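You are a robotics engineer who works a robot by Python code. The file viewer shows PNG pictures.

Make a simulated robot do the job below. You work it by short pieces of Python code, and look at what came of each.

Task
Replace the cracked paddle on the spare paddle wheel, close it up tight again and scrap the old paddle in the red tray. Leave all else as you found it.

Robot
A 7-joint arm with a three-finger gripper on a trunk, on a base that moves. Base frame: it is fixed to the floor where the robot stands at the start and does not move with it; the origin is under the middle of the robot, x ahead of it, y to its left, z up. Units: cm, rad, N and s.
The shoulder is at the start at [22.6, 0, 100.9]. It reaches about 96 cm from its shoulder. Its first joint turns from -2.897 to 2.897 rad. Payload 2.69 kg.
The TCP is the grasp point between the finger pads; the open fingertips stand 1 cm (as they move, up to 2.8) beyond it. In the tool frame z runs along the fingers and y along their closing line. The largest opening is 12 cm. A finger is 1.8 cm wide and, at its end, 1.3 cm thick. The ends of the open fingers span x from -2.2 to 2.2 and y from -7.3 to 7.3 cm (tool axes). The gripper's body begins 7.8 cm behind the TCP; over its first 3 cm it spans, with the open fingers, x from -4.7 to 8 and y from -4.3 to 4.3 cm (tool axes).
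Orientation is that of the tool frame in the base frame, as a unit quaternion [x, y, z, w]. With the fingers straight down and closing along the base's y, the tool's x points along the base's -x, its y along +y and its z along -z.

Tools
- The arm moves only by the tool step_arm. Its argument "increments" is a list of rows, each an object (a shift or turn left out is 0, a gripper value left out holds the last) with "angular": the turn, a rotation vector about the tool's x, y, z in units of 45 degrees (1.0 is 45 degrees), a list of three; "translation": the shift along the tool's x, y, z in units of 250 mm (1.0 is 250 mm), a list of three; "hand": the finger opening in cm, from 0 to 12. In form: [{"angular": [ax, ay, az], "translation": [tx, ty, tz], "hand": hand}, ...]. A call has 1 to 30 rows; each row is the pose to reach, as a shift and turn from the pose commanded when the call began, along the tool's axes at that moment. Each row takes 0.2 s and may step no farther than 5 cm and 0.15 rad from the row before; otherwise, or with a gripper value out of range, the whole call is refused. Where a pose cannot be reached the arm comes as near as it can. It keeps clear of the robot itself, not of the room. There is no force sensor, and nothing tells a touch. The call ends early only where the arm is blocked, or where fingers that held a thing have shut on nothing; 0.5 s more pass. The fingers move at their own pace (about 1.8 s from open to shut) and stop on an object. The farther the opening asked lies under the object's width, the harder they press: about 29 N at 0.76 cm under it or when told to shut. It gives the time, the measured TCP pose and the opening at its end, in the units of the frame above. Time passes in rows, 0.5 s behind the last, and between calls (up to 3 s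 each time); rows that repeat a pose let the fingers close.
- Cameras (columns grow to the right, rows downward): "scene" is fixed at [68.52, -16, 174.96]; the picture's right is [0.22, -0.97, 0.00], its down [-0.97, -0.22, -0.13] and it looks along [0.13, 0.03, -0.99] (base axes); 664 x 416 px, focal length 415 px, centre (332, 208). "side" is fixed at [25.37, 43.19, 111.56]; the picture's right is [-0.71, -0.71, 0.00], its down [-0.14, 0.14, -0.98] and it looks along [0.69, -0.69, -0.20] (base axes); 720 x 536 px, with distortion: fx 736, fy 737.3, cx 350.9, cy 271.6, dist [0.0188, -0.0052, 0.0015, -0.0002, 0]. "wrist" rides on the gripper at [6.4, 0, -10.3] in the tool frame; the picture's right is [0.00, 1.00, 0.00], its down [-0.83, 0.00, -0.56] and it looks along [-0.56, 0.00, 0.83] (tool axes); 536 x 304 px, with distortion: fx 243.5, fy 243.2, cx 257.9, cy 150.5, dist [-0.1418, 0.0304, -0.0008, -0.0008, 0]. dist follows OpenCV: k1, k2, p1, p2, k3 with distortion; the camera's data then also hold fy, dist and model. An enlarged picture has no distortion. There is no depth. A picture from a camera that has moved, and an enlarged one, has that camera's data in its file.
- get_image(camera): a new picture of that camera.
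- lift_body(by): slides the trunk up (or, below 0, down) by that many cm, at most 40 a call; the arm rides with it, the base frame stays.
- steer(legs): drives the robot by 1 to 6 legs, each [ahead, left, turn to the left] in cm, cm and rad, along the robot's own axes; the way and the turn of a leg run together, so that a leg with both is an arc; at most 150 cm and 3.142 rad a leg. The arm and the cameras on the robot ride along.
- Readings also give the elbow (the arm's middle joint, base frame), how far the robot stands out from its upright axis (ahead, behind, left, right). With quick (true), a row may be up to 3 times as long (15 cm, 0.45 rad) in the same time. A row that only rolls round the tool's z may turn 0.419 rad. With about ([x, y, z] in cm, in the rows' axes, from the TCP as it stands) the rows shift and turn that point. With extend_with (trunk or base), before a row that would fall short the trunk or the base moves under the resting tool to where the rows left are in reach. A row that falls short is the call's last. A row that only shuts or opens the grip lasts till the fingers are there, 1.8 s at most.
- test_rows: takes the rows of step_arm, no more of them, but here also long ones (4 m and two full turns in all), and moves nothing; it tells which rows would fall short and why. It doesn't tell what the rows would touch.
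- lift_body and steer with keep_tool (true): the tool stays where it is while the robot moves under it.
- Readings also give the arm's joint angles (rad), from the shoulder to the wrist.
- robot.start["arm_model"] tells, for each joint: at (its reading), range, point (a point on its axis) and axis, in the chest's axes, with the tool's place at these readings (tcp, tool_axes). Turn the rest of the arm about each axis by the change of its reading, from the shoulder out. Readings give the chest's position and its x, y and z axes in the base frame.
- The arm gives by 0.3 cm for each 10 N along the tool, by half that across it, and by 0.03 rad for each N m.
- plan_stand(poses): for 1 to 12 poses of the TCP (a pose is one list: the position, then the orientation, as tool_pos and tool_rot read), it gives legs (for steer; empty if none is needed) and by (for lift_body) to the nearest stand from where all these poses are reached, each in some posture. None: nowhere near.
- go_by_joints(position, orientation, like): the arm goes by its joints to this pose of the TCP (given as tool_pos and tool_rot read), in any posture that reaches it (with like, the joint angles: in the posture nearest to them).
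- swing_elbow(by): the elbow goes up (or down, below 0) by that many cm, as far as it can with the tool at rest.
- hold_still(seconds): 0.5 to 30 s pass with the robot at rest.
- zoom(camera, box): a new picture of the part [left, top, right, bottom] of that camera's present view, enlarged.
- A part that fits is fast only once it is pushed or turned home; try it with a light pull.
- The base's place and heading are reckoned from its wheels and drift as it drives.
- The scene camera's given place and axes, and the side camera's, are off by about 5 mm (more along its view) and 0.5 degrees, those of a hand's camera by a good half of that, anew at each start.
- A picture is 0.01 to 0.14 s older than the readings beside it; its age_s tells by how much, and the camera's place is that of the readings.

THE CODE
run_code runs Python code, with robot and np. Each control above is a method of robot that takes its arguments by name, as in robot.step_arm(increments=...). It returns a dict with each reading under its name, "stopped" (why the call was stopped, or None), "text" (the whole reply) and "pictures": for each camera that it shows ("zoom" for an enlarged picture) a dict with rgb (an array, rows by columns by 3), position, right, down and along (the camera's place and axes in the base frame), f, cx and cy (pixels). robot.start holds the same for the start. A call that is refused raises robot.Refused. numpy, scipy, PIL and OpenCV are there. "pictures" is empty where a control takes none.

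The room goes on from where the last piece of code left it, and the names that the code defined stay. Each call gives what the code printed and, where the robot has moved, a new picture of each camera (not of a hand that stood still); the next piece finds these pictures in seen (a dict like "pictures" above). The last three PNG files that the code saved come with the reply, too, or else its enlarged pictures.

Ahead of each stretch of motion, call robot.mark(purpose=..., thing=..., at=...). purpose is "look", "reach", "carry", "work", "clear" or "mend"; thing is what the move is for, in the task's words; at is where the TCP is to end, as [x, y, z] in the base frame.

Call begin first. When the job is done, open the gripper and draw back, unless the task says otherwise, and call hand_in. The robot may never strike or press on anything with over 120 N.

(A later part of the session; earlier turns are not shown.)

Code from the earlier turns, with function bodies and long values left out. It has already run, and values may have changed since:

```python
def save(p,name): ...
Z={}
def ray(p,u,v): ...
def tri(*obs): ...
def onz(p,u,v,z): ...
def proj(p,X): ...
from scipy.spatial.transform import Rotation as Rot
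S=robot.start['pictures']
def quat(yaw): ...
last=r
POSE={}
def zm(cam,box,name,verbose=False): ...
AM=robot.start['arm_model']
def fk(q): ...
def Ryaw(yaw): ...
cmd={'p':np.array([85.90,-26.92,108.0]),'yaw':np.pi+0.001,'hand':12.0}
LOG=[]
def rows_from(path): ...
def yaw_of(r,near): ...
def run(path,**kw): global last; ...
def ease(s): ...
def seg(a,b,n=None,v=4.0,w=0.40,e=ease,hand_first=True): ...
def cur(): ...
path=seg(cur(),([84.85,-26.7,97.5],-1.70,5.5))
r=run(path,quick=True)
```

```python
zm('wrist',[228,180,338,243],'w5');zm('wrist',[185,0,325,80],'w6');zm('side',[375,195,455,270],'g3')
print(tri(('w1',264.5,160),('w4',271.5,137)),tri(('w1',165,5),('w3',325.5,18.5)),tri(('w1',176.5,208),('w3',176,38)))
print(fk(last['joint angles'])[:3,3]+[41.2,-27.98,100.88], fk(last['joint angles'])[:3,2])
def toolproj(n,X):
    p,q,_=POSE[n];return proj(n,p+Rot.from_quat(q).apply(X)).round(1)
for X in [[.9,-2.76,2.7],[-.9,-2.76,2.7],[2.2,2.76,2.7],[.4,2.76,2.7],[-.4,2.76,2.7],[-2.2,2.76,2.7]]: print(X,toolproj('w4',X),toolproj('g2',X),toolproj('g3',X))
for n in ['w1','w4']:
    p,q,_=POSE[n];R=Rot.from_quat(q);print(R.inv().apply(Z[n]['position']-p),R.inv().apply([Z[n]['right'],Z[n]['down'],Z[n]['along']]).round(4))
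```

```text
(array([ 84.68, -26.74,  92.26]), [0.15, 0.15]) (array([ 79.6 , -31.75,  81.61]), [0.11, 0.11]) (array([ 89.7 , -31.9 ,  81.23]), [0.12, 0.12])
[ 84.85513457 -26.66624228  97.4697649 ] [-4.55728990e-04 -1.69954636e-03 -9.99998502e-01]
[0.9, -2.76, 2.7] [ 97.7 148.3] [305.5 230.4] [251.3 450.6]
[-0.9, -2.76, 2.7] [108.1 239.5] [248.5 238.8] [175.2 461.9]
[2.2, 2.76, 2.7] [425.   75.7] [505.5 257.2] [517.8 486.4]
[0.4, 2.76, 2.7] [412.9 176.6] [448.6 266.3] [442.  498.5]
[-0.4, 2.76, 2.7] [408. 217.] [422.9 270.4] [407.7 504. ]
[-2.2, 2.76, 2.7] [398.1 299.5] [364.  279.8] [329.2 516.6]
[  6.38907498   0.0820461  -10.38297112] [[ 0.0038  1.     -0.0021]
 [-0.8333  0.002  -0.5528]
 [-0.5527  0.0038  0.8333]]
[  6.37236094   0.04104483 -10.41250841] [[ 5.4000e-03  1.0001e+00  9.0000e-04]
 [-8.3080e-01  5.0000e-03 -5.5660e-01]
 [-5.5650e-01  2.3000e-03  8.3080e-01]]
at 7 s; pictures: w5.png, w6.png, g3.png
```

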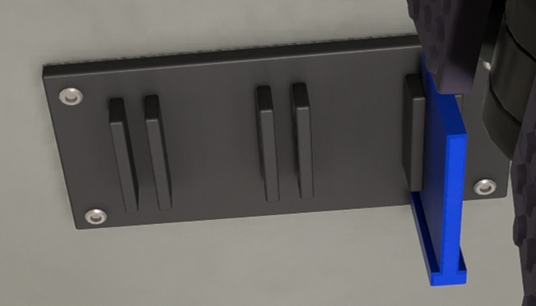

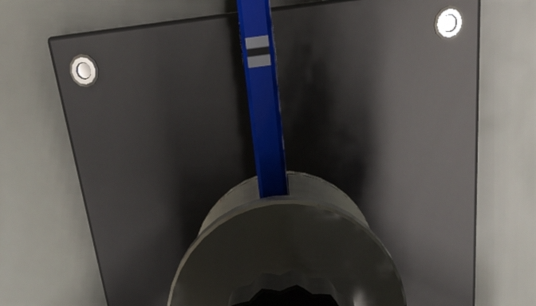

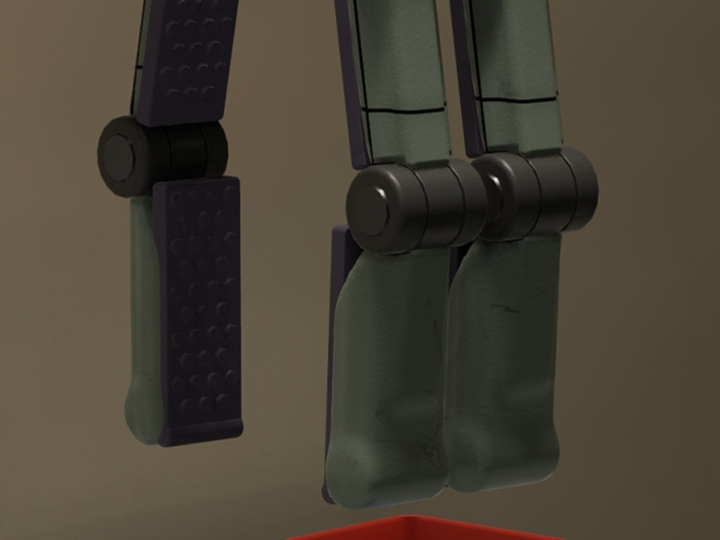

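```python
from scipy.optimize import least_squares
CH=np.array([41.2,-27.98,100.88])
Rm0=np.array([[0,1,0],[-0.8312,0,-0.556],[-0.556,0,0.8312]]).T; Rm0=Rot.from_matrix(Rm0).as_matrix(); pm0=np.array([6.39,0.0,-10.39])
def toolT(n):
    p,q,j=POSE[n];T=fk(j);R=Rot.from_matrix(T[:3,:3]);pp=T[:3,3]+CH
    return 0.7*pp+0.3*p, R*Rot.from_rotvec(0.2*(R.inv()*Rot.from_quat(q)).as_rotvec())
OBS=[ # image, point, u, v
('s4','bFL',124,398),('s4','bNL',367,476),('s4','bNR',581,400),('s4','nut',358,51),('s7','nut',355,111),
('c1','bFL',226,115),('c1','bNL',175,324),('c1','bNR',388.5,378),('c1','bFR',437,168.5),('c4','nut',346,196),
('s5','rFL',72,224),('s5','rNL',427,395),('s5','rNR',629,317),
('c2','rFL',314.5,52),('c2','rNL',234.5,339),('c2','rNR',363,372),('c2','rFR',440.5,84.5),
('w1','bNR',165,5),('w1','bNL',364.5,10),('w1','bFR',176.5,208),('w1','bFL',346,211.5),('w1','nut',264.5,160),
('w2','rFR',145,245),('w2','rFL',240,247),
('w4','nut',271.5,137),('w6','bFR',83.5,70),('w6','bNR',449.5,22.5),('w5','rFR',70.5,97.5),('w5','rFL',95.5,217.5),('w5','rNL',485,187.5),
('s5','sTip',589,148),('c5','sTip',533,256),('w5','sTip',457,135),
('s5','sHead',349,221),('c5','sHead',110.5,150),('w5','sHead',449,284.5),
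]
# finger corners: image, point in tool axes (z given as name of tip depth), u, v
FOB=[('w4',[.9,-2.76,'a'],110,155),('w4',[-.9,-2.76,'a'],117,243),('w4',[2.2,2.76,'a'],438,82),('w4',[.4,2.76,'a'],426,181),('w4',[-.4,2.76,'a'],419,221),
('g3',[.9,-2.76,'a'],242,436),('g3',[-.9,-2.76,'a'],167,447),('g3',[-2.2,2.76,'a'],324,502),
('g1',[.9,-6,'o'],584,464),('g1',[-.9,-6,'o'],525,461),('g1',[2.2,6,'o'],277,484)]
OBS+=[]
def camof(n,par):
    p=dict(Z[n]);c=p.get('cam') or {'s':'side','c':'scene','w':'wrist'}[n[0]]
    if c=='wrist':
        tp,tR=toolT(n);k=tuple(POSE[n][2])
        if k in par['pose']: d=par['pose'][k];tp=tp+d[:3];tR=tR*Rot.from_rotvec(d[3:])
        d=par['wrist'];pos=tp+tR.apply(pm0+d[:3]);R=tR.as_matrix()@Rot.from_rotvec(d[3:]).as_matrix()@Rm0
    else:
        d=par[c];pos=p['position']+d[:3];R=Rot.from_rotvec(d[3:]).as_matrix()@Rot.from_matrix(np.c_[p['right'],p['down'],p['along']]).as_matrix()
    p.update(position=pos,right=R[:,0],down=R[:,1],along=R[:,2]);return p
def BA(verbose=True):
    global PAR
    names=sorted({o[1] for o in OBS});keys=sorted({tuple(POSE[o[0]][2]) for o in OBS+FOB if o[0] in POSE and (Z[o[0]]['cam']=='wrist' or o in FOB)})
    X0={n:tri(*[(o[0],o[2],o[3]) for o in OBS if o[1]==n])[0] for n in names}
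    def unp(x):
        par={'side':x[:6],'scene':x[6:12],'wrist':x[12:18],'a':x[18],'o':x[19],'pose':{k:x[20+6*i:26+6*i] for i,k in enumerate(keys)}}
        o=20+6*len(keys);par['X']={n:x[o+3*i:o+3+3*i] for i,n in enumerate(names)};return par
    def res(x,show=False):
        par=unp(x);r=[];C={n:camof(n,par) for n in {o[0] for o in OBS+FOB}}
        for n,k,u,v in OBS:
            e=proj(C[n],par['X'][k])-[u,v];r+=list(e/1.2)
            if show and abs(e).max()>2:print(n,k,e.round(1))
        for n,X,u,v in FOB:
            tp,tR=toolT(n);d=par['pose'][tuple(POSE[n][2])];W=tp+d[:3]+(tR*Rot.from_rotvec(d[3:])).apply([X[0],X[1],par[X[2]]])
            e=(proj(C[n],W)-[u,v])*np.linalg.norm(W-C[n]['position'])/C[n]['f'];r+=list(e/0.07)
            if show:print(n,X,e.round(2))
        for c in['side','scene']: r+=list(par[c][:3]/0.9)+list(par[c][3:]/0.01)
        r+=list(par['wrist'][:3]/0.3)+list(par['wrist'][3:]/0.006)+[(par['a']-2.7)/0.1,(par['o']-1.0)/0.05]
        for k in keys:r+=list(par['pose'][k][:3]/0.04)+list(par['pose'][k][3:]/0.0012)
        P=par['X']
        for grp in (['bFL','bNL','bNR','bFR'],['rFL','rNL','rNR','rFR']):
            z=np.array([P[g][2] for g in grp]);r+=list((z-z.mean())/0.02)
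        r+=list((np.mean([P[g][:2] for g in ['bFL','bNL','bNR','bFR']],0)-P['nut'][:2])/0.03)
        return np.array(r)
    x0=np.r_[np.zeros(18),2.7,1.0,np.zeros(6*len(keys)),np.concatenate([X0[n] for n in names])]
    s=least_squares(res,x0,x_scale='jac');PAR=unp(s.x)
    if verbose:
        res(s.x,True);print('cost',2*s.cost,len(s.fun)-len(x0));sd=unp(np.sqrt(np.diag(np.linalg.inv(s.jac.T@s.jac))))
        for c in['side','scene','wrist','a','o']:print(c,np.round(PAR[c],4))
        for k in keys:print(PAR['pose'][k].round(3))
        for n in names:print(n,PAR['X'][n].round(2),sd['X'][n].round(2))
BA()
def C(n):return camof(n,PAR)
```

```text
w4 [0.9, -2.76, 'a'] [ 0.   -0.03]
w4 [-0.9, -2.76, 'a'] [0.06 0.03]
w4 [2.2, 2.76, 'a'] [ 0.01 -0.04]
w4 [0.4, 2.76, 'a'] [-0.01 -0.01]
w4 [-0.4, 2.76, 'a'] [ 0.03 -0.  ]
g3 [0.9, -2.76, 'a'] [0.03 0.02]
g3 [-0.9, -2.76, 'a'] [0.01 0.01]
g3 [-2.2, 2.76, 'a'] [-0.06 -0.01]
g1 [0.9, -6, 'o'] [-0.08 -0.01]
g1 [-0.9, -6, 'o'] [-0.08 -0.  ]
g1 [2.2, 6, 'o'] [ 0.09 -0.02]
cost 22.95260835905616 71
side [-0.2075 -0.1691 -0.2907 -0.0021 -0.0008  0.0018]
scene [-0.6838  0.3601 -0.8994 -0.0086  0.002   0.0095]
wrist [ 0.0008 -0.219  -0.0495 -0.0029  0.0022 -0.0034]
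a 2.6281
o 1.0156
[-0.025 -0.014 -0.014  0.     0.     0.   ]
[ 0.027  0.014  0.016 -0.    -0.    -0.   ]
bFL [ 89.91 -21.96  81.43] [0.06 0.06 0.13]
bFR [ 89.74 -32.05  81.43] [0.06 0.05 0.13]
bNL [ 79.83 -21.82  81.43] [0.06 0.06 0.13]
bNR [ 79.68 -31.88  81.43] [0.05 0.06 0.13]
nut [ 84.78 -26.93  92.52] [0.04 0.04 0.08]
rFL [90.27 -0.25 81.04] [0.11 0.14 0.15]
rFR [90.17 -6.37 81.04] [0.09 0.12 0.15]
rNL [ 7.624e+01 -1.000e-02  8.104e+01] [0.12 0.14 0.15]
rNR [76.16 -6.14 81.04] [0.11 0.12 0.15]
sHead [78.32  0.39 84.61] [0.12 0.14 0.14]
sTip [78.22 -6.77 84.52] [0.09 0.11 0.13]
at 7 s; pictures: none, as the robot has not moved
```

```python
AX=np.array([84.78,-26.93])
print('stud top',tri((C('c4'),335,205),(C('w1'),264,155.5),(C('w4'),270,119)))
robot.mark(purpose='reach',thing='thumb nut of the paddle wheel',at=[*AX,94.0])
g=np.r_[AX,94.0]
path=seg(cur(),(g,-1.70,4.6),n=4)+[(g,-1.70,0.0)]
r=run(path)
zm('wrist',[190,85,330,185],'w7');zm('side',[380,268,440,313],'s8')
```

```text
stud top (array([ 84.8 , -26.94,  91.5 ]), [0.01, 0.01, 0.01])
t 8.9 stopped None | pos [84.84, -26.98, 93.91] err [ 0.06 -0.05 -0.09] yaw -1.700 (cmd -1.700) tilt [ 0.001 -0.002] w 3.28 
  q [1.227, 1.979, -1.236, 2.25, -1.051, 1.56, 2.787] chest [41.13, -27.97, 100.82]
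at 9 s; pictures: scene, wrist, side, w7.png, s8.png
```

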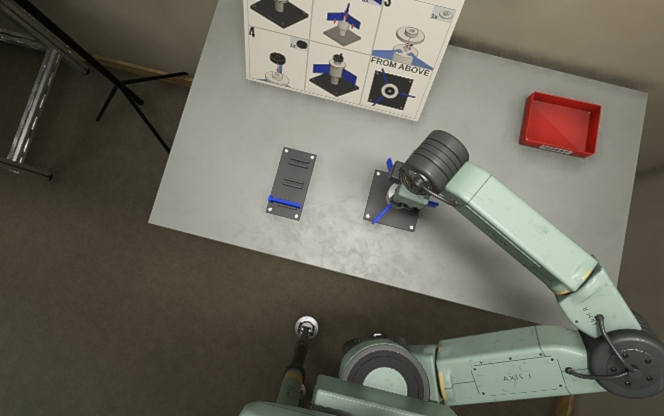

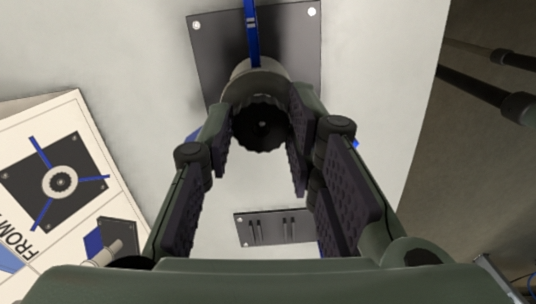

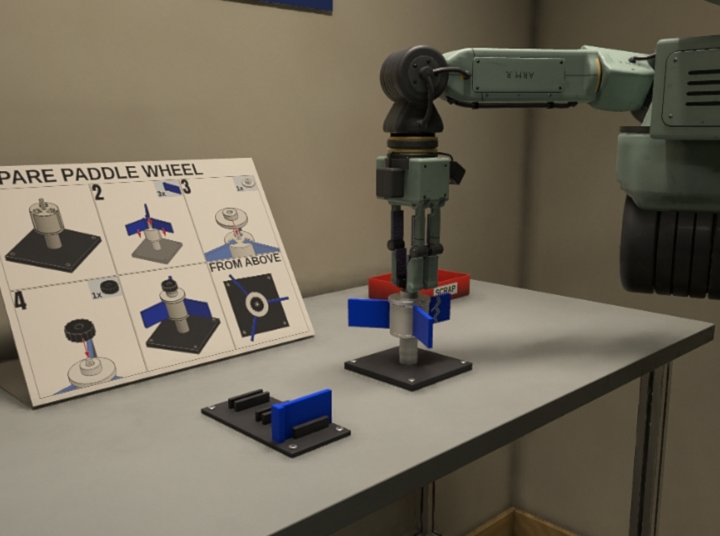

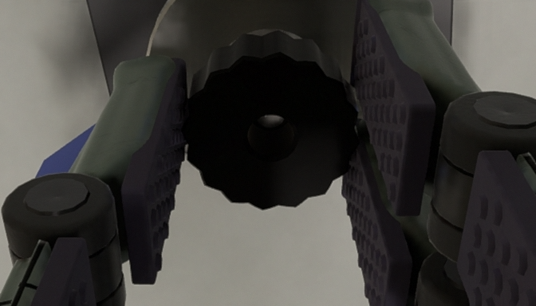

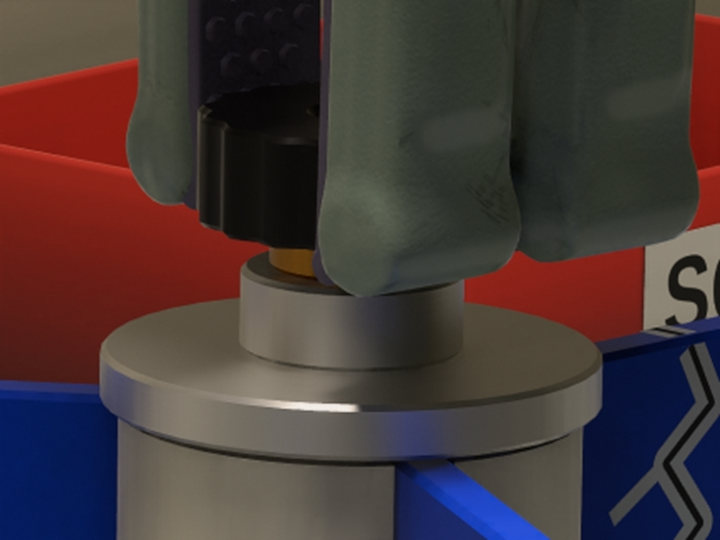

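```python
robot.mark(purpose='work',thing='unscrew the thumb nut',at=[*AX,94.3])
path=[(g,-1.70+a,0.0) for a in (0.06,0.18,0.32,0.45)]
r=run(path)
zm('wrist',[190,85,330,185],'w8');zm('side',[380,268,440,313],'s9')
```

```text
t 10.1 stopped None | pos [84.89, -27.07, 93.95] err [ 0.11 -0.14 -0.05] yaw -1.255 (cmd -1.250) tilt [ 0.003 -0.002] w 3.28 
  q [1.194, 1.892, -1.204, 2.251, -1.098, 1.637, 2.393] chest [41.42, -28.06, 100.9]
at 10 s; pictures: scene, wrist, side, w8.png, s9.png
```

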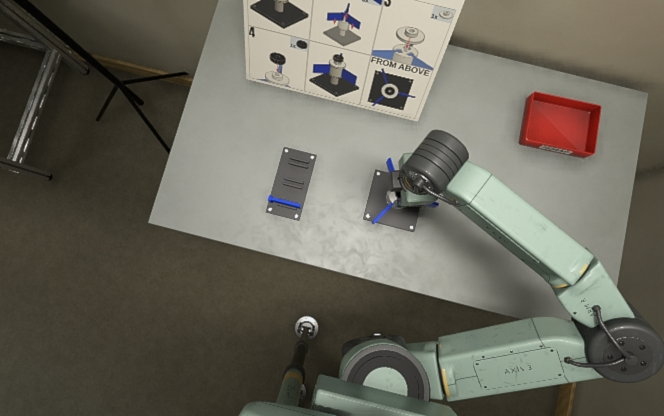

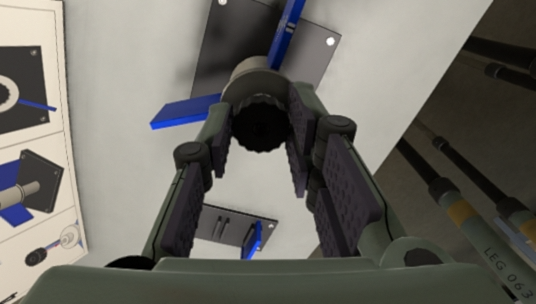

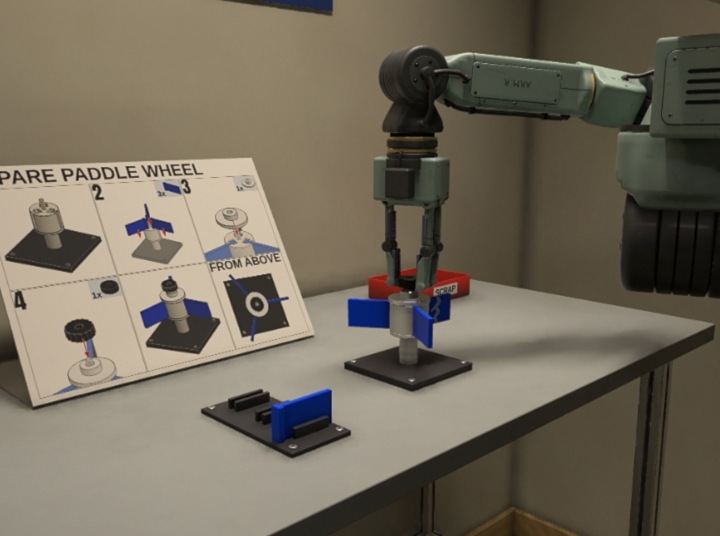

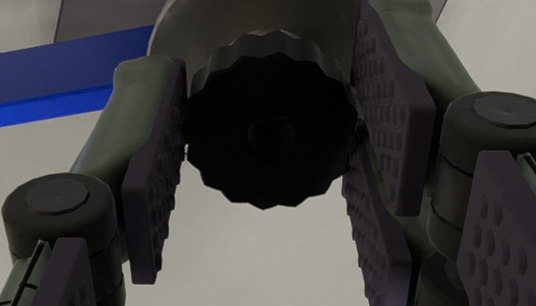

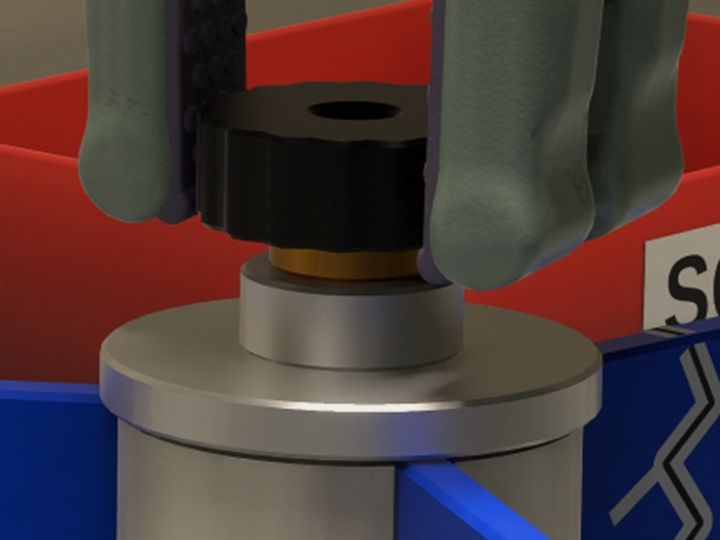

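```python
print(fk(last['joint angles'])[:3,3]+CH)
path=seg(cur(),(g+[0,0,0.2],3.95,0.0),w=0.36)
r=run(path,quick=True)
print(fk(last['joint angles'])[:3,3]+CH)
zm('wrist',[190,85,330,185],'w9');zm('side',[380,268,440,313],'s10')
```

```text
[ 84.81453176 -27.11491463  93.90320548]
t 14.2 stopped None | pos [84.74, -27.01, 94.01] err [-0.04 -0.08 -0.19] yaw 3.949 (cmd 3.950) tilt [-0.002 -0.005] w 3.28 
  q [1.14, 1.772, -1.154, 2.25, -1.145, 1.761, -2.752] chest [41.4, -28.08, 100.89]
[ 84.61525661 -27.09233856  93.95391831]
at 14 s; pictures: scene, wrist, side, w9.png, s10.png
```

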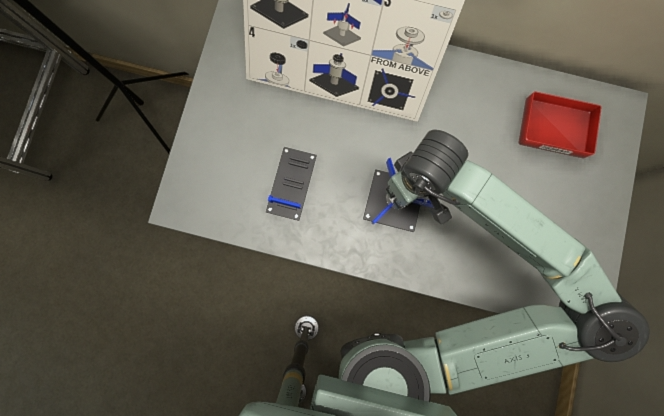

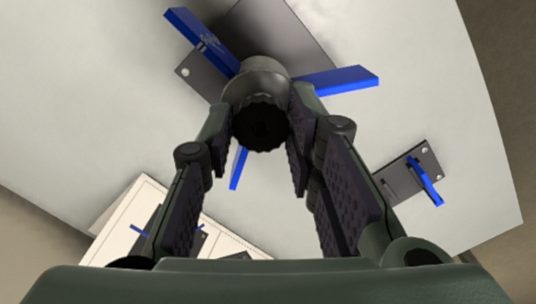

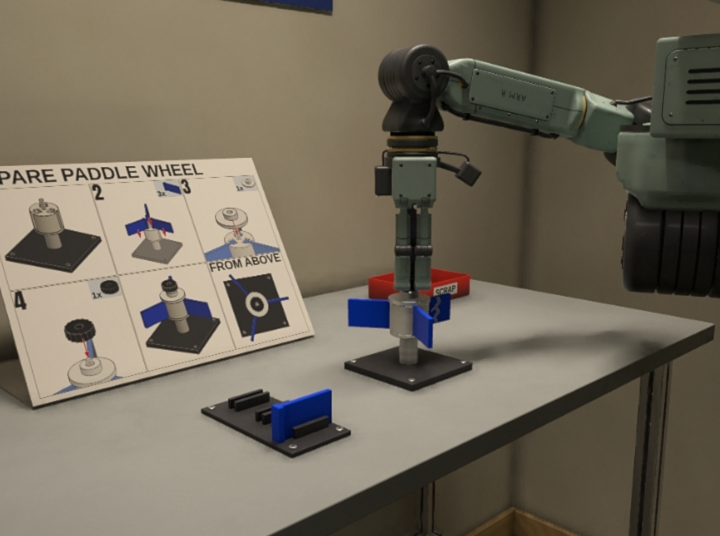

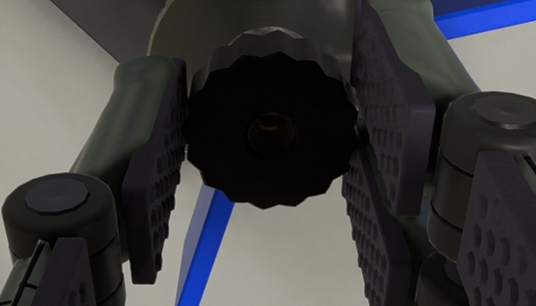

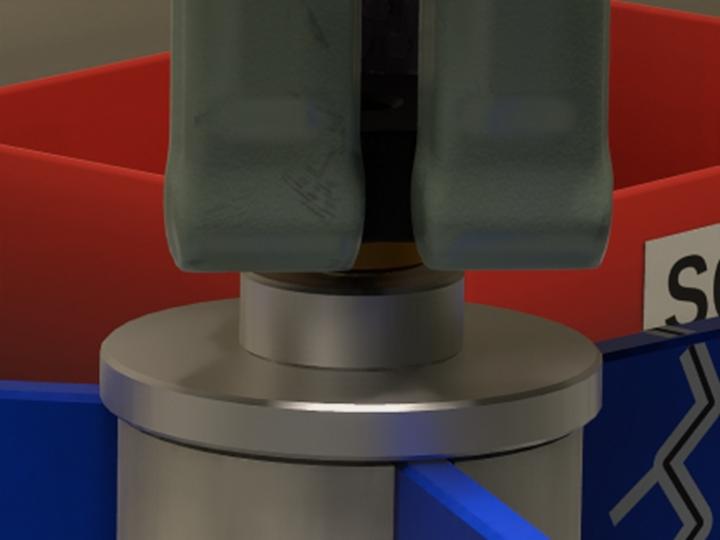

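```python
LOBE=2*np.pi/16
turned=5.65
def regrip(z,yaw,w=4.5):
    p=np.r_[AX,z]
    path=[(cmd['p'].copy(),cmd['yaw'],w)]+seg((cmd['p'],cmd['yaw'],w),(p,yaw,w),w=0.41)+[(p,yaw,0.0)]
    return run(path,quick=True)
robot.mark(purpose='work',thing='unscrew the thumb nut',at=[*AX,94.4])
regrip(94.13,3.95-14*LOBE)
zm('side',[380,268,440,313],'s11')
r=run(seg(cur(),(np.r_[AX,94.38],3.95,0.0),w=0.40),quick=True);turned+=14*LOBE
print(last['elbow'])
zm('wrist',[190,85,330,185],'w10');zm('side',[380,268,440,313],'s12')
```

```text
t 18.9 stopped None | pos [84.93, -26.99, 94.14] err [ 0.15 -0.06  0.01] yaw -1.548 (cmd -1.548) tilt [0.001 0.001] w 3.28 
  q [1.213, 1.941, -1.222, 2.25, -1.07, 1.59, 2.658] chest [41.39, -28.07, 100.95]
t 22.9 stopped None | pos [84.7, -26.93, 94.26] err [-0.08  0.   -0.12] yaw 3.947 (cmd 3.950) tilt [-0.004 -0.002] w 3.28 
  q [1.131, 1.763, -1.143, 2.244, -1.147, 1.775, -2.749] chest [41.34, -27.96, 100.84]
[69.19, -58.33, 109.18]
at 23 s; pictures: scene, wrist, side, s11.png, w10.png, s12.png
```

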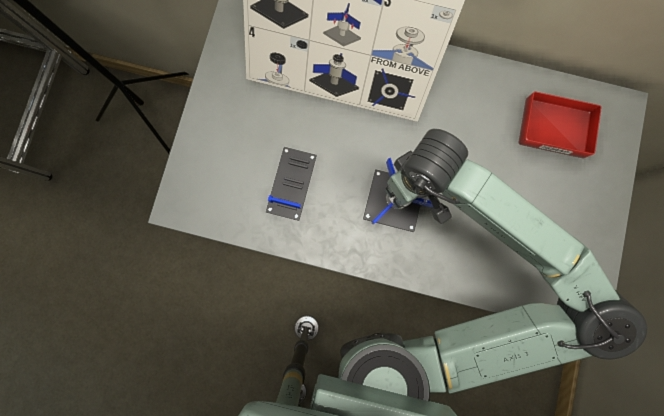

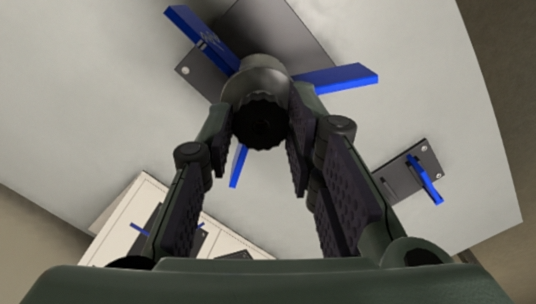

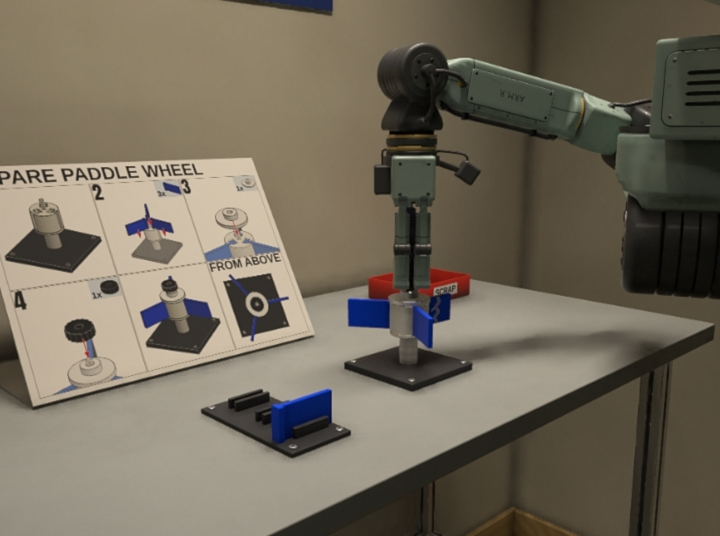

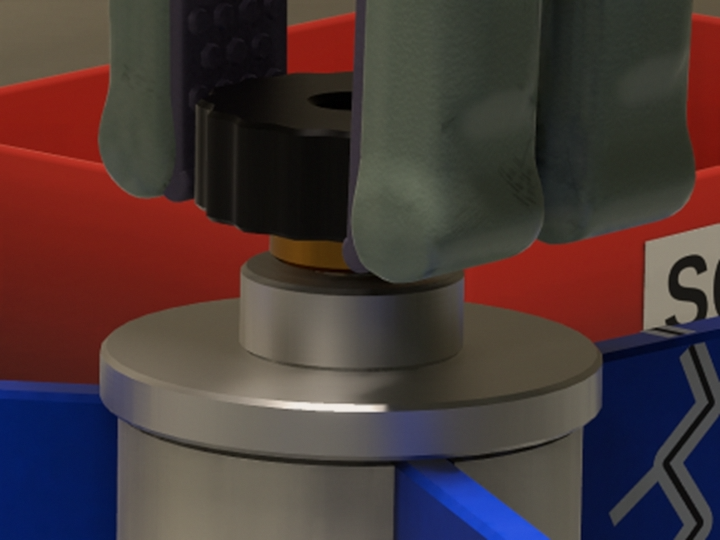

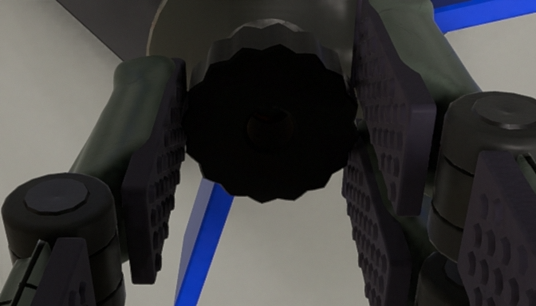

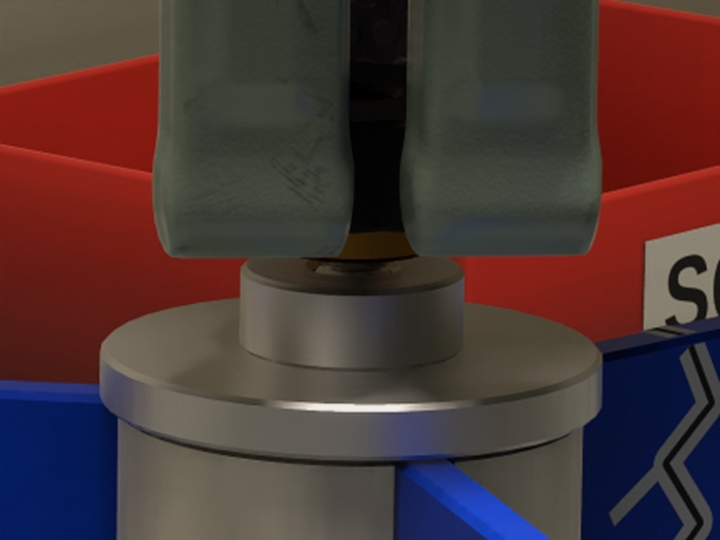

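```python
PITCH=0.125
def zn(): return 94.0+turned/(2*np.pi)*PITCH
robot.mark(purpose='work',thing='unscrew the thumb nut',at=[*AX,94.55])
regrip(zn(),-1.72)
zm('side',[380,268,440,313],'s13')
turned+=4.02+1.72
r=run(seg(cur(),(np.r_[AX,zn()+0.2],4.02,0.0),w=0.40),quick=True)
print(turned/2/np.pi)
zm('wrist',[190,85,330,185],'w11');zm('side',[380,268,440,313],'s14')
```

```text
t 27.8 stopped None | pos [84.69, -26.94, 94.23] err [-0.09 -0.01  0.01] yaw -1.724 (cmd -1.720) tilt [ 0.003 -0.   ] w 3.27 
  q [1.227, 1.977, -1.229, 2.25, -1.049, 1.56, 2.817] chest [41.3, -28.09, 100.94]
t 31.9 stopped None | pos [84.74, -26.93, 94.29] err [-0.04  0.   -0.25] yaw 4.021 (cmd 4.020) tilt [-0.001 -0.003] w 3.27 
  q [1.121, 1.74, -1.133, 2.244, -1.155, 1.798, -2.81] chest [41.31, -28.09, 100.92]
2.687774801816688
at 32 s; pictures: scene, wrist, side, s13.png, w11.png, s14.png
```

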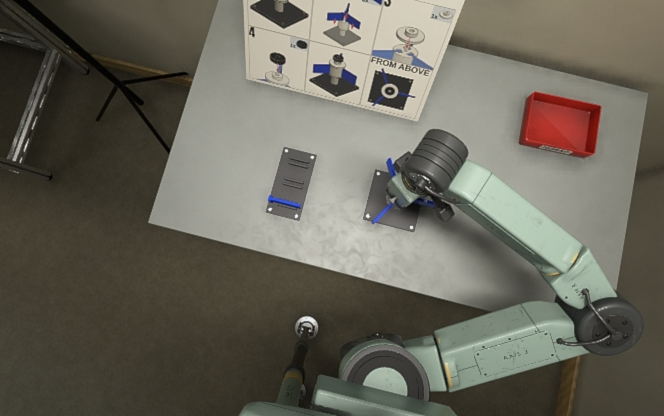

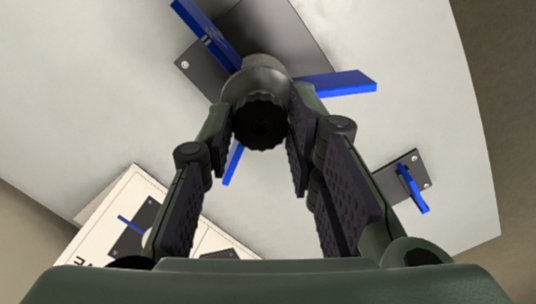

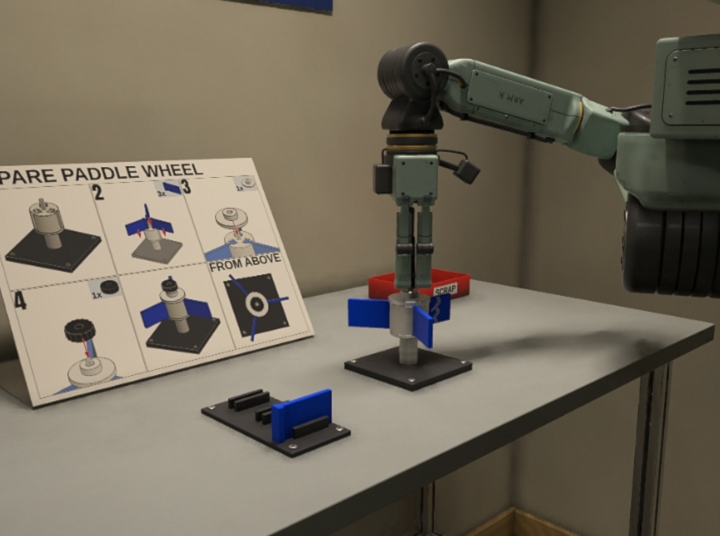

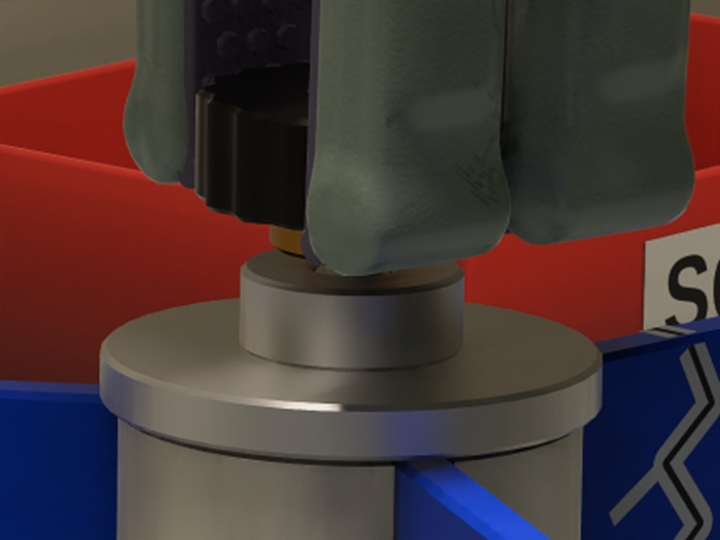

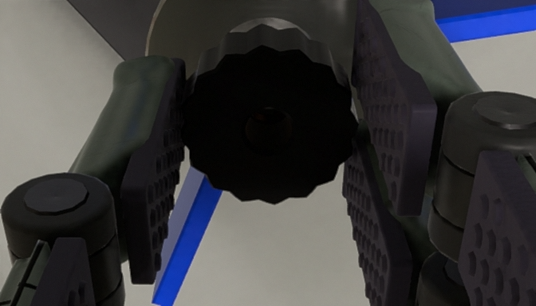

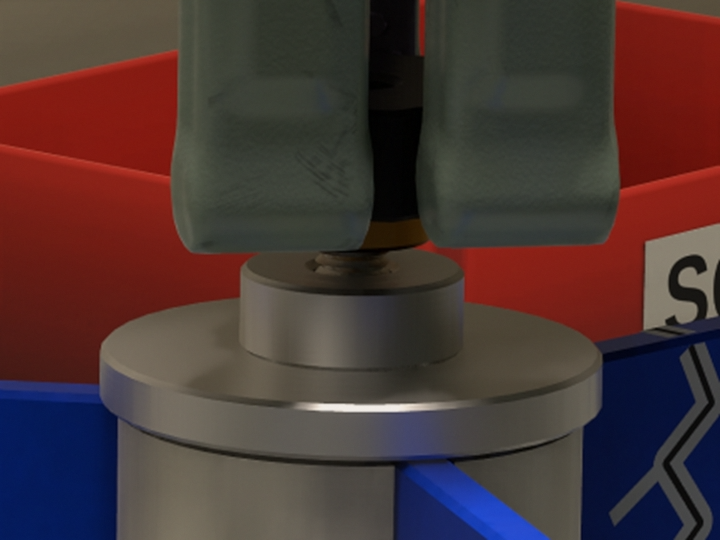

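```python
robot.mark(purpose='work',thing='unscrew the thumb nut',at=[*AX,94.65])
regrip(zn(),-1.72)
zm('side',[380,268,440,313],'s15')
turned+=4.02+1.72
r=run(seg(cur(),(np.r_[AX,zn()+0.22],4.02,0.0),w=0.40),quick=True)
print(turned/2/np.pi)
zm('wrist',[190,85,330,185],'w12');zm('side',[380,268,440,313],'s16')
```

```text
t 36.6 stopped None | pos [84.78, -26.9, 94.27] err [ 0.    0.03 -0.07] yaw -1.718 (cmd -1.720) tilt [0.    0.003] w 3.27 
  q [1.222, 1.972, -1.227, 2.244, -1.047, 1.567, 2.813] chest [41.29, -28.09, 100.94]
t 40.6 stopped None | pos [84.8, -26.88, 94.39] err [ 0.02  0.05 -0.28] yaw 4.021 (cmd 4.020) tilt [-0.003  0.001] w 3.27 
  q [1.117, 1.731, -1.127, 2.243, -1.157, 1.805, -2.806] chest [41.33, -28.11, 100.94]
3.6013241751641667
at 41 s; pictures: scene, wrist, side, s15.png, w12.png, s16.png
```

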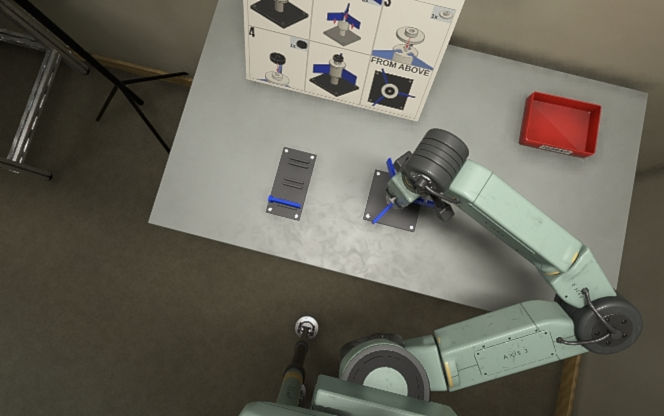

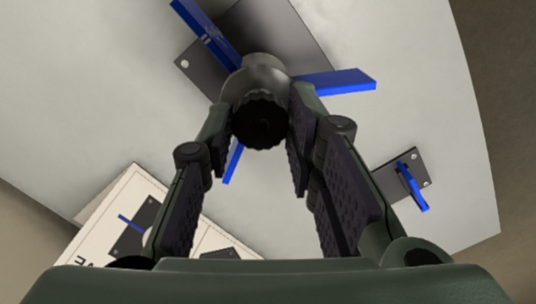

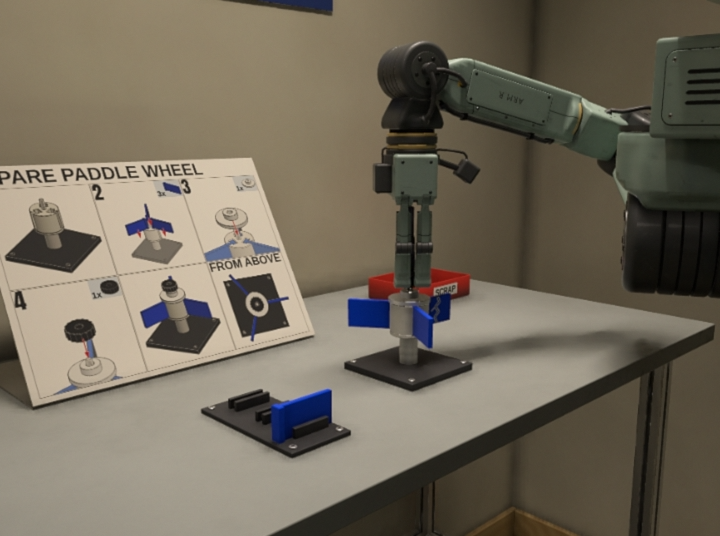

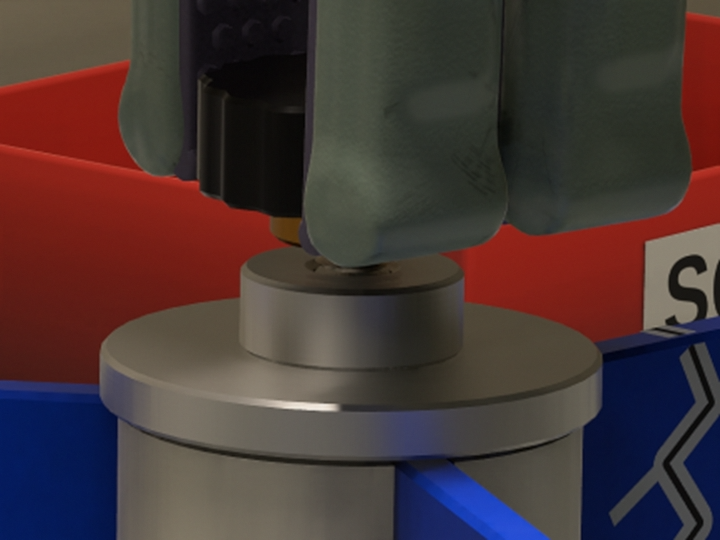

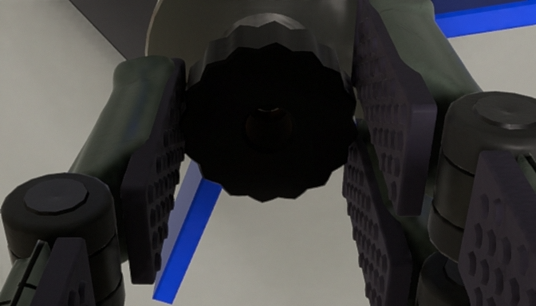

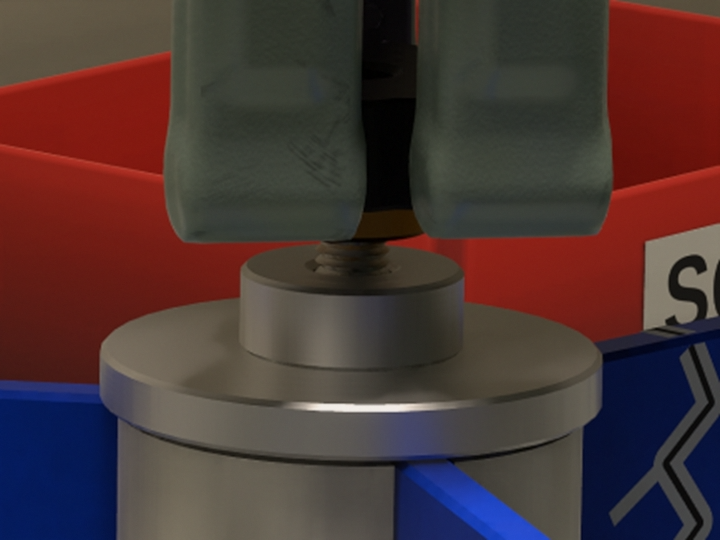

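```python
robot.mark(purpose='work',thing='unscrew the thumb nut',at=[*AX,94.8])
regrip(zn(),-1.72)
zm('side',[380,268,440,313],'s17')
turned+=4.02+1.72
r=run(seg(cur(),(np.r_[AX,zn()+0.25],4.02,0.0),w=0.40),quick=True)
print(turned/2/np.pi)
zm('wrist',[190,85,330,185],'w13');zm('side',[380,268,440,313],'s18')
```

```text
t 45.3 stopped None | pos [84.8, -26.92, 94.39] err [ 0.02  0.01 -0.06] yaw -1.724 (cmd -1.720) tilt [-0.001  0.002] w 3.27 
  q [1.22, 1.963, -1.222, 2.243, -1.049, 1.58, 2.822] chest [41.29, -28.08, 100.92]
t 49.3 stopped None | pos [84.81, -26.89, 94.76] err [ 0.03  0.04 -0.05] yaw 4.021 (cmd 4.020) tilt [-0.004  0.005] w 3.27 
  q [1.114, 1.726, -1.115, 2.234, -1.152, 1.819, -2.806] chest [41.3, -28.09, 100.92]
4.514873548511646
at 49 s; pictures: scene, wrist, side, s17.png, w13.png, s18.png
```

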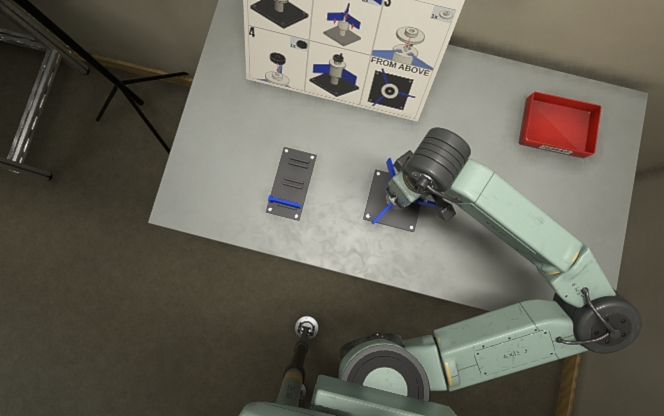

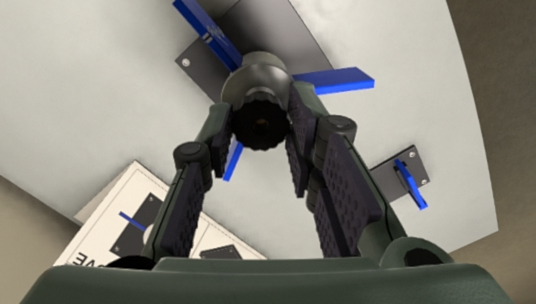

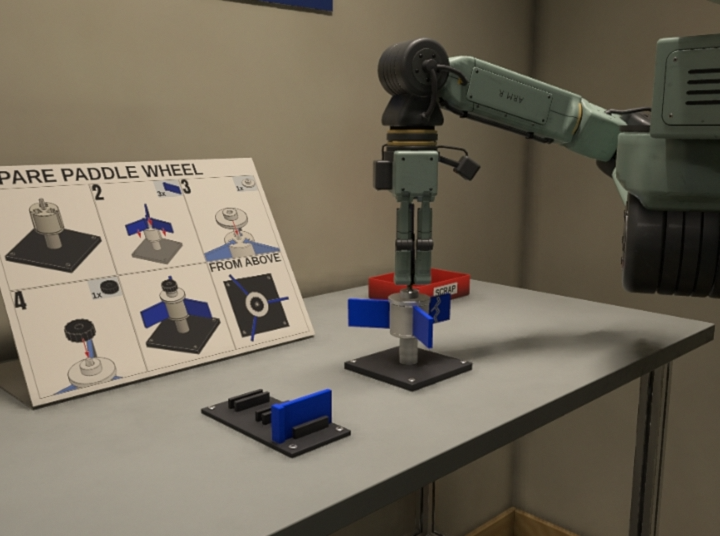

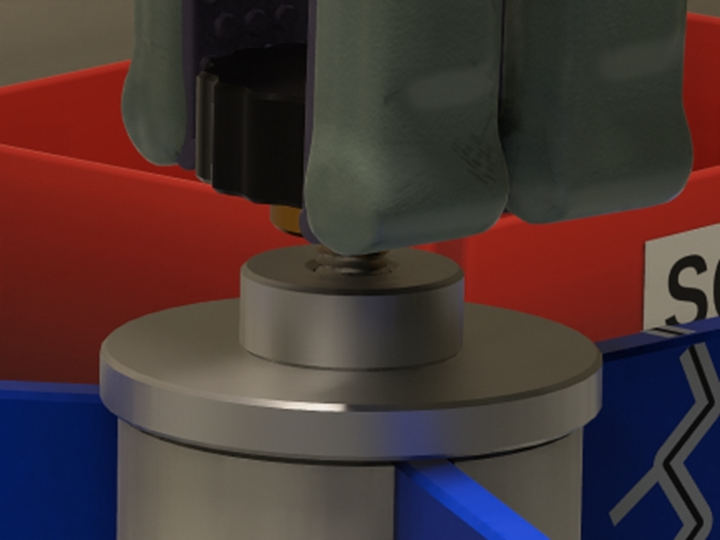

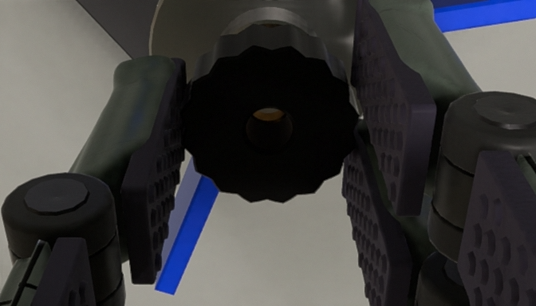

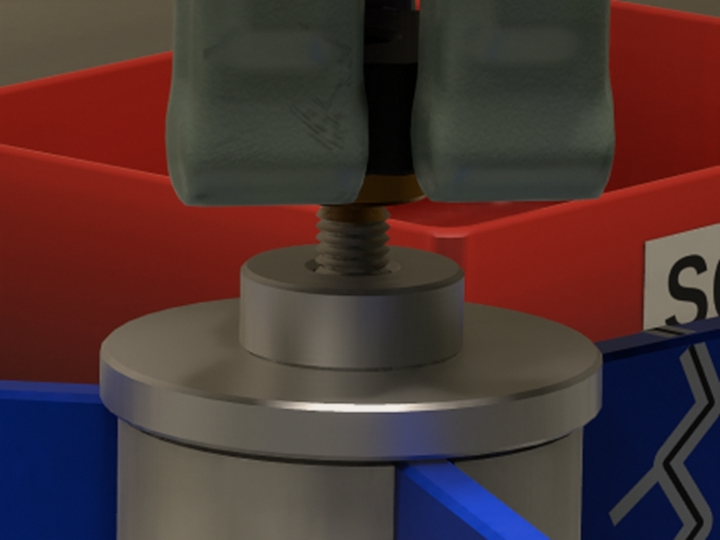

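```python
def z_at(n,u,v,xy):
    o,d=ray(C(n),u,v);t=((np.array(xy)-o[:2])@d[:2])/(d[:2]@d[:2]);return (o+t*d).round(2)
vd=AX-C('s7')['position'][:2];vd/=np.linalg.norm(vd)
for nm,n,v,rad in [('brass bottom','s7',281,0.89),('boss top','s18',293,1.15),('cover top at boss','s7',368,1.19),('cover top rim','s7',404,2.58),('cover bottom','s7',460,2.62),('nut bottom now','s18',203,0.89)]:
    print(nm,z_at(n,352,v,AX-vd*rad))
c=tri((C('s4'),368,497),(C('c1'),152,339));print(c,z_at('s4',368,527,c[0][:2]))
c=tri((C('s5'),422,429),(C('c2'),213.5,352));print(c,z_at('s5',422,450,c[0][:2]))
zm('side',[390,368,440,398],'s19');zm('side',[262,385,345,460],'s20')
```

```text
brass bottom [ 84.21 -26.25  90.88]
boss top [ 84.04 -26.05  90.81]
cover top at boss [ 84.   -26.03  90.01]
cover top rim [ 83.09 -24.98  89.96]
cover bottom [ 83.06 -24.95  89.37]
nut bottom now [ 84.22 -26.24  91.72]
(array([ 78.96, -20.93,  81.23]), [0.05, 0.05]) [ 78.99 -20.9   80.33]
(array([75.46,  0.81, 80.75]), [0.01, 0.01]) [75.46  0.81 80.26]
at 49 s; pictures: s19.png, s20.png
```

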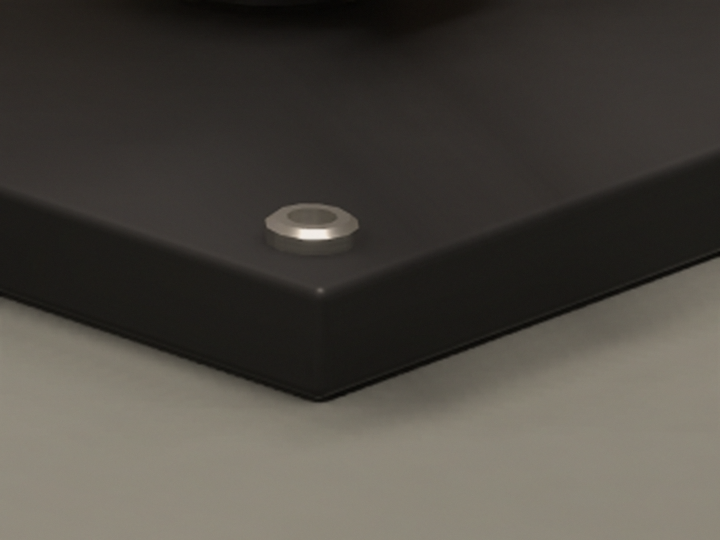

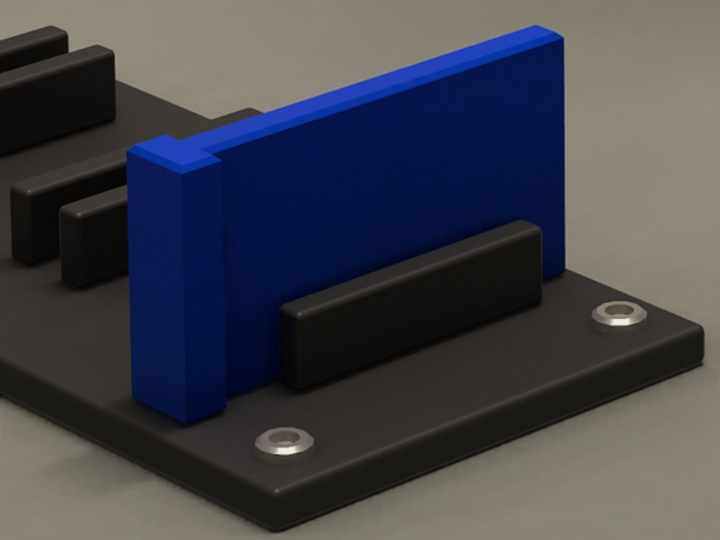

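```python
def flow(pts,yaw=None,hand=None,rad=4.0,vmax=4.2,acc=1.2,v0=0.6,v1=0.4,yspan=(0.1,0.85),hspan=0.0,wmax=0.148):
    P=[cmd['p'].copy()]+[np.array(p,float) for p in pts];D=[P[0]]
    for i in range(1,len(P)-1):
        a,b,c=P[i-1],P[i],P[i+1];la=np.linalg.norm(b-a);lc=np.linalg.norm(c-b)
        rr=rad[i-1] if isinstance(rad,(list,tuple)) else rad
        ra,rc=rr if isinstance(rr,(list,tuple)) else (rr,rr)
        ra=min(ra,la*(0.95 if i==1 else 0.5));rc=min(rc,lc*(0.95 if i==len(P)-2 else 0.5))
        A=b+(a-b)/la*ra;B=b+(c-b)/lc*rc
        D+=[(1-t)**2*A+2*t*(1-t)*b+t*t*B for t in np.linspace(0,1,20)]
    D=np.array(D+[P[-1]]);s=np.r_[0,np.cumsum(np.linalg.norm(np.diff(D,axis=0),axis=1))];L=s[-1]
    ss=np.linspace(0,L,600);Q=np.c_[[np.interp(ss,s,D[:,k]) for k in range(3)]].T
    from scipy.ndimage import gaussian_filter1d as gf
    T=gf(np.gradient(Q,ss,axis=0),0.4/(L/600),axis=0,mode='nearest');K=np.linalg.norm(np.gradient(T,ss,axis=0),axis=1)
    v=np.minimum(vmax,np.sqrt(1.3*acc/np.maximum(K,1e-4)));v[0]=v0;v[-1]=v1;ds=L/599
    for i in range(1,600):v[i]=min(v[i],np.sqrt(v[i-1]**2+2*acc*ds))
    for i in range(598,-1,-1):v[i]=min(v[i],np.sqrt(v[i+1]**2+1.2*acc*ds))
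    t=np.r_[0,np.cumsum(ds*2/(v[1:]+v[:-1]))];y0=cmd['yaw'];y1=y0 if yaw is None else yaw
    n=int(np.ceil(max(t[-1],1.26*abs(y1-y0)/wmax/(yspan[1]-yspan[0]))));out=[]
    for i in range(1,n+1):
        si=np.interp(t[-1]*i/n,t,ss);f=ease(np.clip((i/n-yspan[0])/(yspan[1]-yspan[0]),0,1))
        out.append((np.array([np.interp(si,s,D[:,k]) for k in range(3)]),y0+(y1-y0)*f,hand if hand is not None and i/n>=hspan else cmd['hand']))
    return out
def show(path):
    for p,y,h in path:print(p.round(2),round(y,2),h)
NUT=np.array([93.0,-14.3,83.38])
robot.mark(purpose='carry',thing='thumb nut to the table',at=list(NUT))
path=flow([[*AX,98.0],[NUT[0],NUT[1],97.0],NUT],yaw=3.0,rad=[(2,4),(5,8)])
show(path)
r=run(path)
u,v=proj(S['side'],NUT-[0,0,2]);zm('side',[u-30,v-25,u+30,v+20],'s21')
```

```text
[ 84.78 -26.93  96.01] 4.02 0.0
[ 85.22 -26.25  97.34] 3.96 0.0
[ 86.51 -24.27  97.77] 3.86 0.0
[ 88.45 -21.3   97.55] 3.74 0.0
[ 90.28 -18.47  97.33] 3.61 0.0
[ 91.66 -16.36  96.44] 3.47 0.0
[ 92.57 -14.96  94.14] 3.33 0.0
[ 92.96 -14.35  90.7 ] 3.2 0.0
[ 93.  -14.3  87.8] 3.09 0.0
[ 93.   -14.3   85.61] 3.01 0.0
[ 93.   -14.3   84.14] 3.0 0.0
[ 93.   -14.3   83.38] 3.0 0.0
t 52.1 stopped None | pos [92.92, -14.33, 83.3] err [-0.08 -0.03 -0.08] yaw 3.006 (cmd 3.000) tilt [ 0.002 -0.004] w 3.27 
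  q [0.707, 1.854, -1.592, 2.019, -1.323, 1.435, -1.712] chest [41.29, -28.09, 100.96]
at 52 s; pictures: scene, wrist, side, s21.png
```

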